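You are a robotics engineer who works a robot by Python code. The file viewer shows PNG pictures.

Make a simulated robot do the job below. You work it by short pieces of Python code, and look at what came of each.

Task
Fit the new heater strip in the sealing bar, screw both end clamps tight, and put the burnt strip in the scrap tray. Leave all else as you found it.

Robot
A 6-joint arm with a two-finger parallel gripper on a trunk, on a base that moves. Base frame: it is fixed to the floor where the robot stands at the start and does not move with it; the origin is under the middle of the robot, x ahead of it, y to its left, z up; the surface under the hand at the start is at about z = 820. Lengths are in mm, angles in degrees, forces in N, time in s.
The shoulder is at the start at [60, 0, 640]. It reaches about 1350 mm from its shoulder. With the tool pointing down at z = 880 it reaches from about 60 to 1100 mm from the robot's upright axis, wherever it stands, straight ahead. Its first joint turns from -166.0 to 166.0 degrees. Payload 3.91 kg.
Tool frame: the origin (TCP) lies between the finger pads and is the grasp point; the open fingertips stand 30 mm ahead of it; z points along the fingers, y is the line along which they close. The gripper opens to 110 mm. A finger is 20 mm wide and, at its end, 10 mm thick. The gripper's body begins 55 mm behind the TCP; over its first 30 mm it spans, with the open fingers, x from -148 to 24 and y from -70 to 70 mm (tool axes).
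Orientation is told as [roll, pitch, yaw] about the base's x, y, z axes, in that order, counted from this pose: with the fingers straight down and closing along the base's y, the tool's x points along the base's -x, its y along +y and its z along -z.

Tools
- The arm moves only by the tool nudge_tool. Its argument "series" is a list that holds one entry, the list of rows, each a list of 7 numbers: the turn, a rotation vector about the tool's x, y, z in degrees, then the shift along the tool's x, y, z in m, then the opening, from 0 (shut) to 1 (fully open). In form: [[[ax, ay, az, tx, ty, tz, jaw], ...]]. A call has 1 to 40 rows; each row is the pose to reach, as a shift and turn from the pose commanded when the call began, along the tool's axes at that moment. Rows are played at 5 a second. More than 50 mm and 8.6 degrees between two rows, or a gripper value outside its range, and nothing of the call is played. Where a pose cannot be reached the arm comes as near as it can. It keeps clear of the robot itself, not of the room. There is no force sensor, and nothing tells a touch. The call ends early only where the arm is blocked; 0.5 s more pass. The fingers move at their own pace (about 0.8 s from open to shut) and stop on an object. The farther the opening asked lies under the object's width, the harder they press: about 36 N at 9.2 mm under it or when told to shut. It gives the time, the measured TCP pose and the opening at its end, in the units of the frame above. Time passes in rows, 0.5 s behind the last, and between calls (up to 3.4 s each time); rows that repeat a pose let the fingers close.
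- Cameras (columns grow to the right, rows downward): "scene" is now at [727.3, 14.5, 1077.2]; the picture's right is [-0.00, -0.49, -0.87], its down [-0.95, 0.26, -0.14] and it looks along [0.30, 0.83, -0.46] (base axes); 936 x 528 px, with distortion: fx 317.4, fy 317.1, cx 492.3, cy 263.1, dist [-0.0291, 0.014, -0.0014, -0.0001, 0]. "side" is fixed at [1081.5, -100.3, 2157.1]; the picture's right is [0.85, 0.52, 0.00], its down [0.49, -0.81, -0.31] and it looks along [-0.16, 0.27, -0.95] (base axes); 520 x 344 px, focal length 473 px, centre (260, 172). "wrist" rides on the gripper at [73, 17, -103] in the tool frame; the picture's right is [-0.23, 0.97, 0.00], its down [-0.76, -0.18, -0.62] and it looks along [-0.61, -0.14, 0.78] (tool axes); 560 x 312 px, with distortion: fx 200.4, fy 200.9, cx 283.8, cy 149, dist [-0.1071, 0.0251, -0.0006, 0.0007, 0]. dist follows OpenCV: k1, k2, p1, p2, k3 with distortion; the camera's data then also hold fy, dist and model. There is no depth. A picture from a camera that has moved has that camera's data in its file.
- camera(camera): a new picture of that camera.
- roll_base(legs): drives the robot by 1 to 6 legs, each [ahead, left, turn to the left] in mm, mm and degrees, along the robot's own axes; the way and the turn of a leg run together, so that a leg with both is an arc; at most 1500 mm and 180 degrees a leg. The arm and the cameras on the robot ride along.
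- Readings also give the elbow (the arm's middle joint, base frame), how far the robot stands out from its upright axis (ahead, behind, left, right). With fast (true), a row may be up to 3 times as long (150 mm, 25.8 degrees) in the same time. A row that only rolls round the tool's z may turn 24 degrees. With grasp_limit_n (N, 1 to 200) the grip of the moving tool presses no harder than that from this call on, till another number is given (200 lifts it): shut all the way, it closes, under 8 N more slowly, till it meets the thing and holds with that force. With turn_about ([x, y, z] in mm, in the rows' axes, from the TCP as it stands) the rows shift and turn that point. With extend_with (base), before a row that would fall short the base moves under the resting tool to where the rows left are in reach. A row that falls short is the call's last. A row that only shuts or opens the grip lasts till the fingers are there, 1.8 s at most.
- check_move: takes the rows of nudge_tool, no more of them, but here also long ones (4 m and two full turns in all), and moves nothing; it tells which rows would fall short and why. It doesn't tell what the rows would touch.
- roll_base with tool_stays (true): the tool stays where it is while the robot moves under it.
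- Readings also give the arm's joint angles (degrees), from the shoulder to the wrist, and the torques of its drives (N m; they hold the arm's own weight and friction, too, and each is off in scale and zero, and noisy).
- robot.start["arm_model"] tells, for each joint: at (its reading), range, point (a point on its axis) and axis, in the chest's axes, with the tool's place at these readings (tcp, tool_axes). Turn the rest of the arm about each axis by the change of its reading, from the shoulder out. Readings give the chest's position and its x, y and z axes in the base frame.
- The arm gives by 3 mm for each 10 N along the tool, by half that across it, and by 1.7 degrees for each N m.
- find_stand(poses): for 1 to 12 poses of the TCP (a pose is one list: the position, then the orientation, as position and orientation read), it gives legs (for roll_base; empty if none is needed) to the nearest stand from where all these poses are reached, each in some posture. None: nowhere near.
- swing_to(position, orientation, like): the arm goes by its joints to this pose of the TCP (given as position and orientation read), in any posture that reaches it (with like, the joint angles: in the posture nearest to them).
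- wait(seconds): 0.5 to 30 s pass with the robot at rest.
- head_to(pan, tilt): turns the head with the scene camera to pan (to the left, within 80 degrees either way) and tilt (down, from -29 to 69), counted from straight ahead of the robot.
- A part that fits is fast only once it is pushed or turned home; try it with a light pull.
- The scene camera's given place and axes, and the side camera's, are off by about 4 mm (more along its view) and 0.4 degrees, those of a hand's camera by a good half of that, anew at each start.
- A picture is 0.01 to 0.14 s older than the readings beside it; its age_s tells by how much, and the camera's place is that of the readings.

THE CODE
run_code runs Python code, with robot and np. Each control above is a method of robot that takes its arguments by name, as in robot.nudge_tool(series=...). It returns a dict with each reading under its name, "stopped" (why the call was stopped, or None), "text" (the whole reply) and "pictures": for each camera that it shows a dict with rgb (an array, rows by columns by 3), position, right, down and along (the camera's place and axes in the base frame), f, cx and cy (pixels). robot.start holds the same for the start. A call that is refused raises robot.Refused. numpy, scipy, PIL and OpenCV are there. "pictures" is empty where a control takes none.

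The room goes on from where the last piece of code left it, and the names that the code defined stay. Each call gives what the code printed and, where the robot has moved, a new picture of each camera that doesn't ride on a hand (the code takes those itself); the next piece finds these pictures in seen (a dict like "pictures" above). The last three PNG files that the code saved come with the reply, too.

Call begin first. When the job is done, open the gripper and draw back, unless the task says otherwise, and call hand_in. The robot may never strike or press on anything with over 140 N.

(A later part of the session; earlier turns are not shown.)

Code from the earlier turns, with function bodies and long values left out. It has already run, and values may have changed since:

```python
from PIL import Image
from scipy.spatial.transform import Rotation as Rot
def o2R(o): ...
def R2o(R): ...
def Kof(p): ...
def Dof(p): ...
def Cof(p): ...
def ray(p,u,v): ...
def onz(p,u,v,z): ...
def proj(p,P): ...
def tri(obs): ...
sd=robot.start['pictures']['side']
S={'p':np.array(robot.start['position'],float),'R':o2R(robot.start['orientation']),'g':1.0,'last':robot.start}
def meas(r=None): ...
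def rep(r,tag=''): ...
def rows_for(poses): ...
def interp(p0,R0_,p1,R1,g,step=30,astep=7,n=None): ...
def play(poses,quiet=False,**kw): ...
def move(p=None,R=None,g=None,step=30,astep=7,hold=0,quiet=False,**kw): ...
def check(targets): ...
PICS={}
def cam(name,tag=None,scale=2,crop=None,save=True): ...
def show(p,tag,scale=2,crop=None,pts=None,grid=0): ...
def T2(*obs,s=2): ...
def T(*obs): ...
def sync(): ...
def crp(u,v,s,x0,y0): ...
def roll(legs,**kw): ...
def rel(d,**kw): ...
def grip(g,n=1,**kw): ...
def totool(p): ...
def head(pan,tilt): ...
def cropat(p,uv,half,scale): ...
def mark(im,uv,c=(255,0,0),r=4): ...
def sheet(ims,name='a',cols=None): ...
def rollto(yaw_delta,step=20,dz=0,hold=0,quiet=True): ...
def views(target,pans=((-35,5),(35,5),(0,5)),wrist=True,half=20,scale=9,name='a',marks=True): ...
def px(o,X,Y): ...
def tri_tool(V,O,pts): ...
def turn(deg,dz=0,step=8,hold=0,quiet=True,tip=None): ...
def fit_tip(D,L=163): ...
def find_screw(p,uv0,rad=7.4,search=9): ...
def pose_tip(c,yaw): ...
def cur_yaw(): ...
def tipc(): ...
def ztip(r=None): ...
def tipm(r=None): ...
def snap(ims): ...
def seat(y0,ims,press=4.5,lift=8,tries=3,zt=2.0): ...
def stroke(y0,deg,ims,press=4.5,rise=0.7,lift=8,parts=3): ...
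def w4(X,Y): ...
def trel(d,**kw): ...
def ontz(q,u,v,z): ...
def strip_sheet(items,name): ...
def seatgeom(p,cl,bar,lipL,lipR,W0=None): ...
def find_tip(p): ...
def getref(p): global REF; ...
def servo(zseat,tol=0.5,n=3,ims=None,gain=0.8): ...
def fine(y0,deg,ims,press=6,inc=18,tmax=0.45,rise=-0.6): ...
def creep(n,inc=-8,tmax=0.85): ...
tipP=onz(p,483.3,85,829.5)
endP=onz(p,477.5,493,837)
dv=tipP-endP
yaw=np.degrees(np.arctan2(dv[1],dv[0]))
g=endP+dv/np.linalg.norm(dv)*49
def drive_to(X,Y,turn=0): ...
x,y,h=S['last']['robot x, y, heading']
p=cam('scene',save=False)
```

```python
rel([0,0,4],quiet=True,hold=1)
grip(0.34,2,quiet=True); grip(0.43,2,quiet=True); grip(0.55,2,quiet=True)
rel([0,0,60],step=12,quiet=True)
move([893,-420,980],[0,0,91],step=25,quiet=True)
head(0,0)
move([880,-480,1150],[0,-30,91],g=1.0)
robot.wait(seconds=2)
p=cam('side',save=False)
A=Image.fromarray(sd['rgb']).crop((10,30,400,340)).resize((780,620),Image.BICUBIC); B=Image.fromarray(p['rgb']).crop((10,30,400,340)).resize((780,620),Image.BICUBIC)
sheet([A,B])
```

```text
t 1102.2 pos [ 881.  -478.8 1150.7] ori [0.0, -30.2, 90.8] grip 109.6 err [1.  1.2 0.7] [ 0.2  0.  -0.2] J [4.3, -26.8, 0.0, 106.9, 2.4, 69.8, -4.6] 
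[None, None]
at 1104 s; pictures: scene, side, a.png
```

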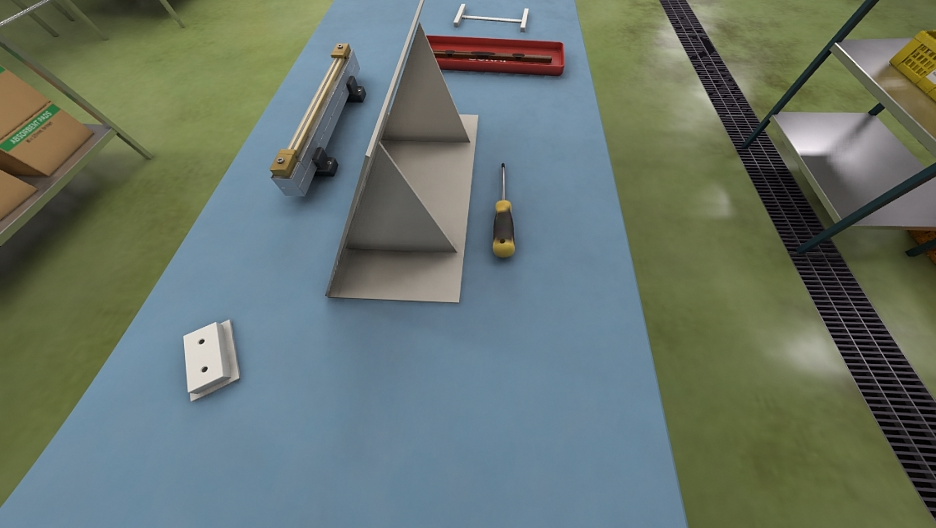

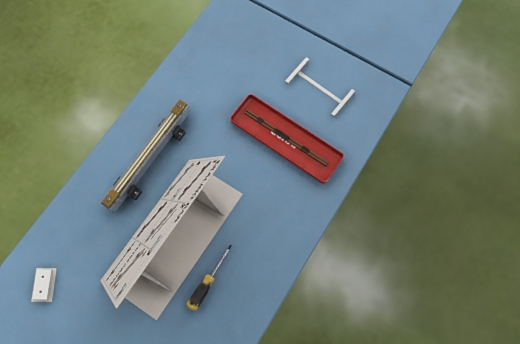

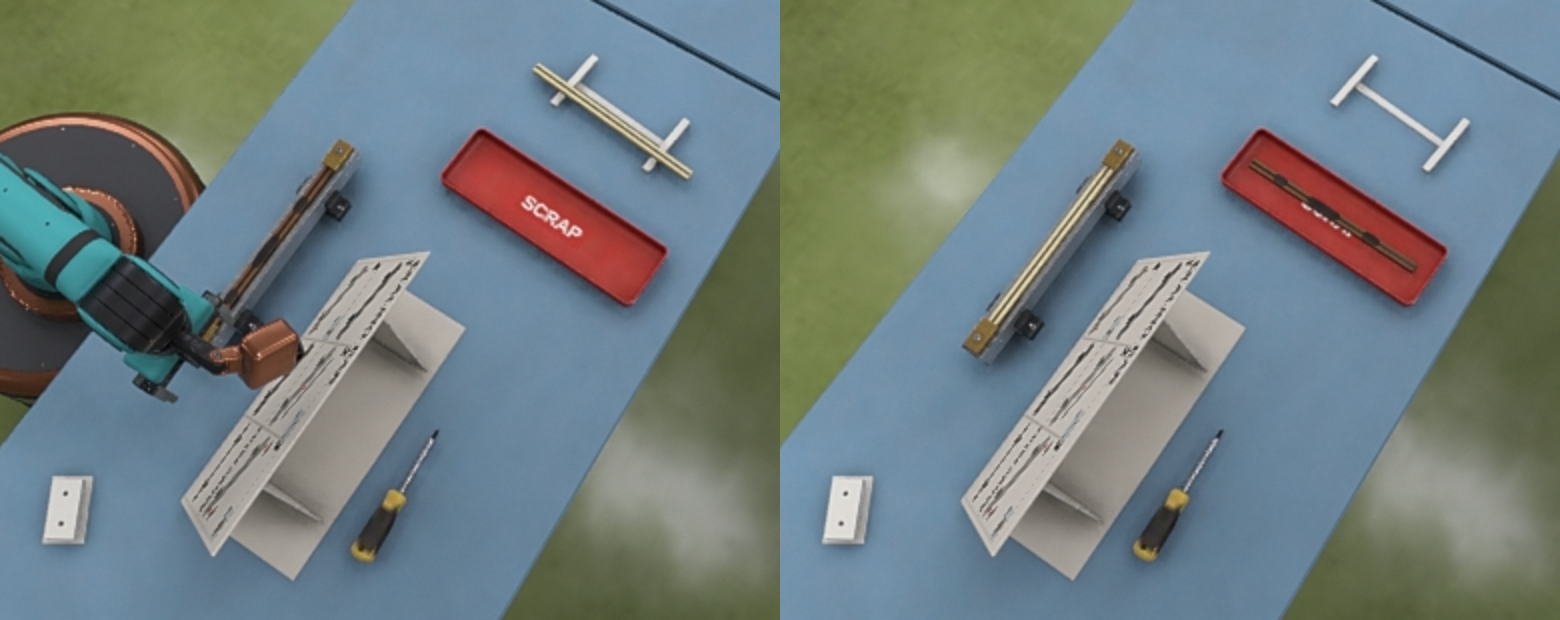

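Request:
hand_in()

```text
Handed in.
```

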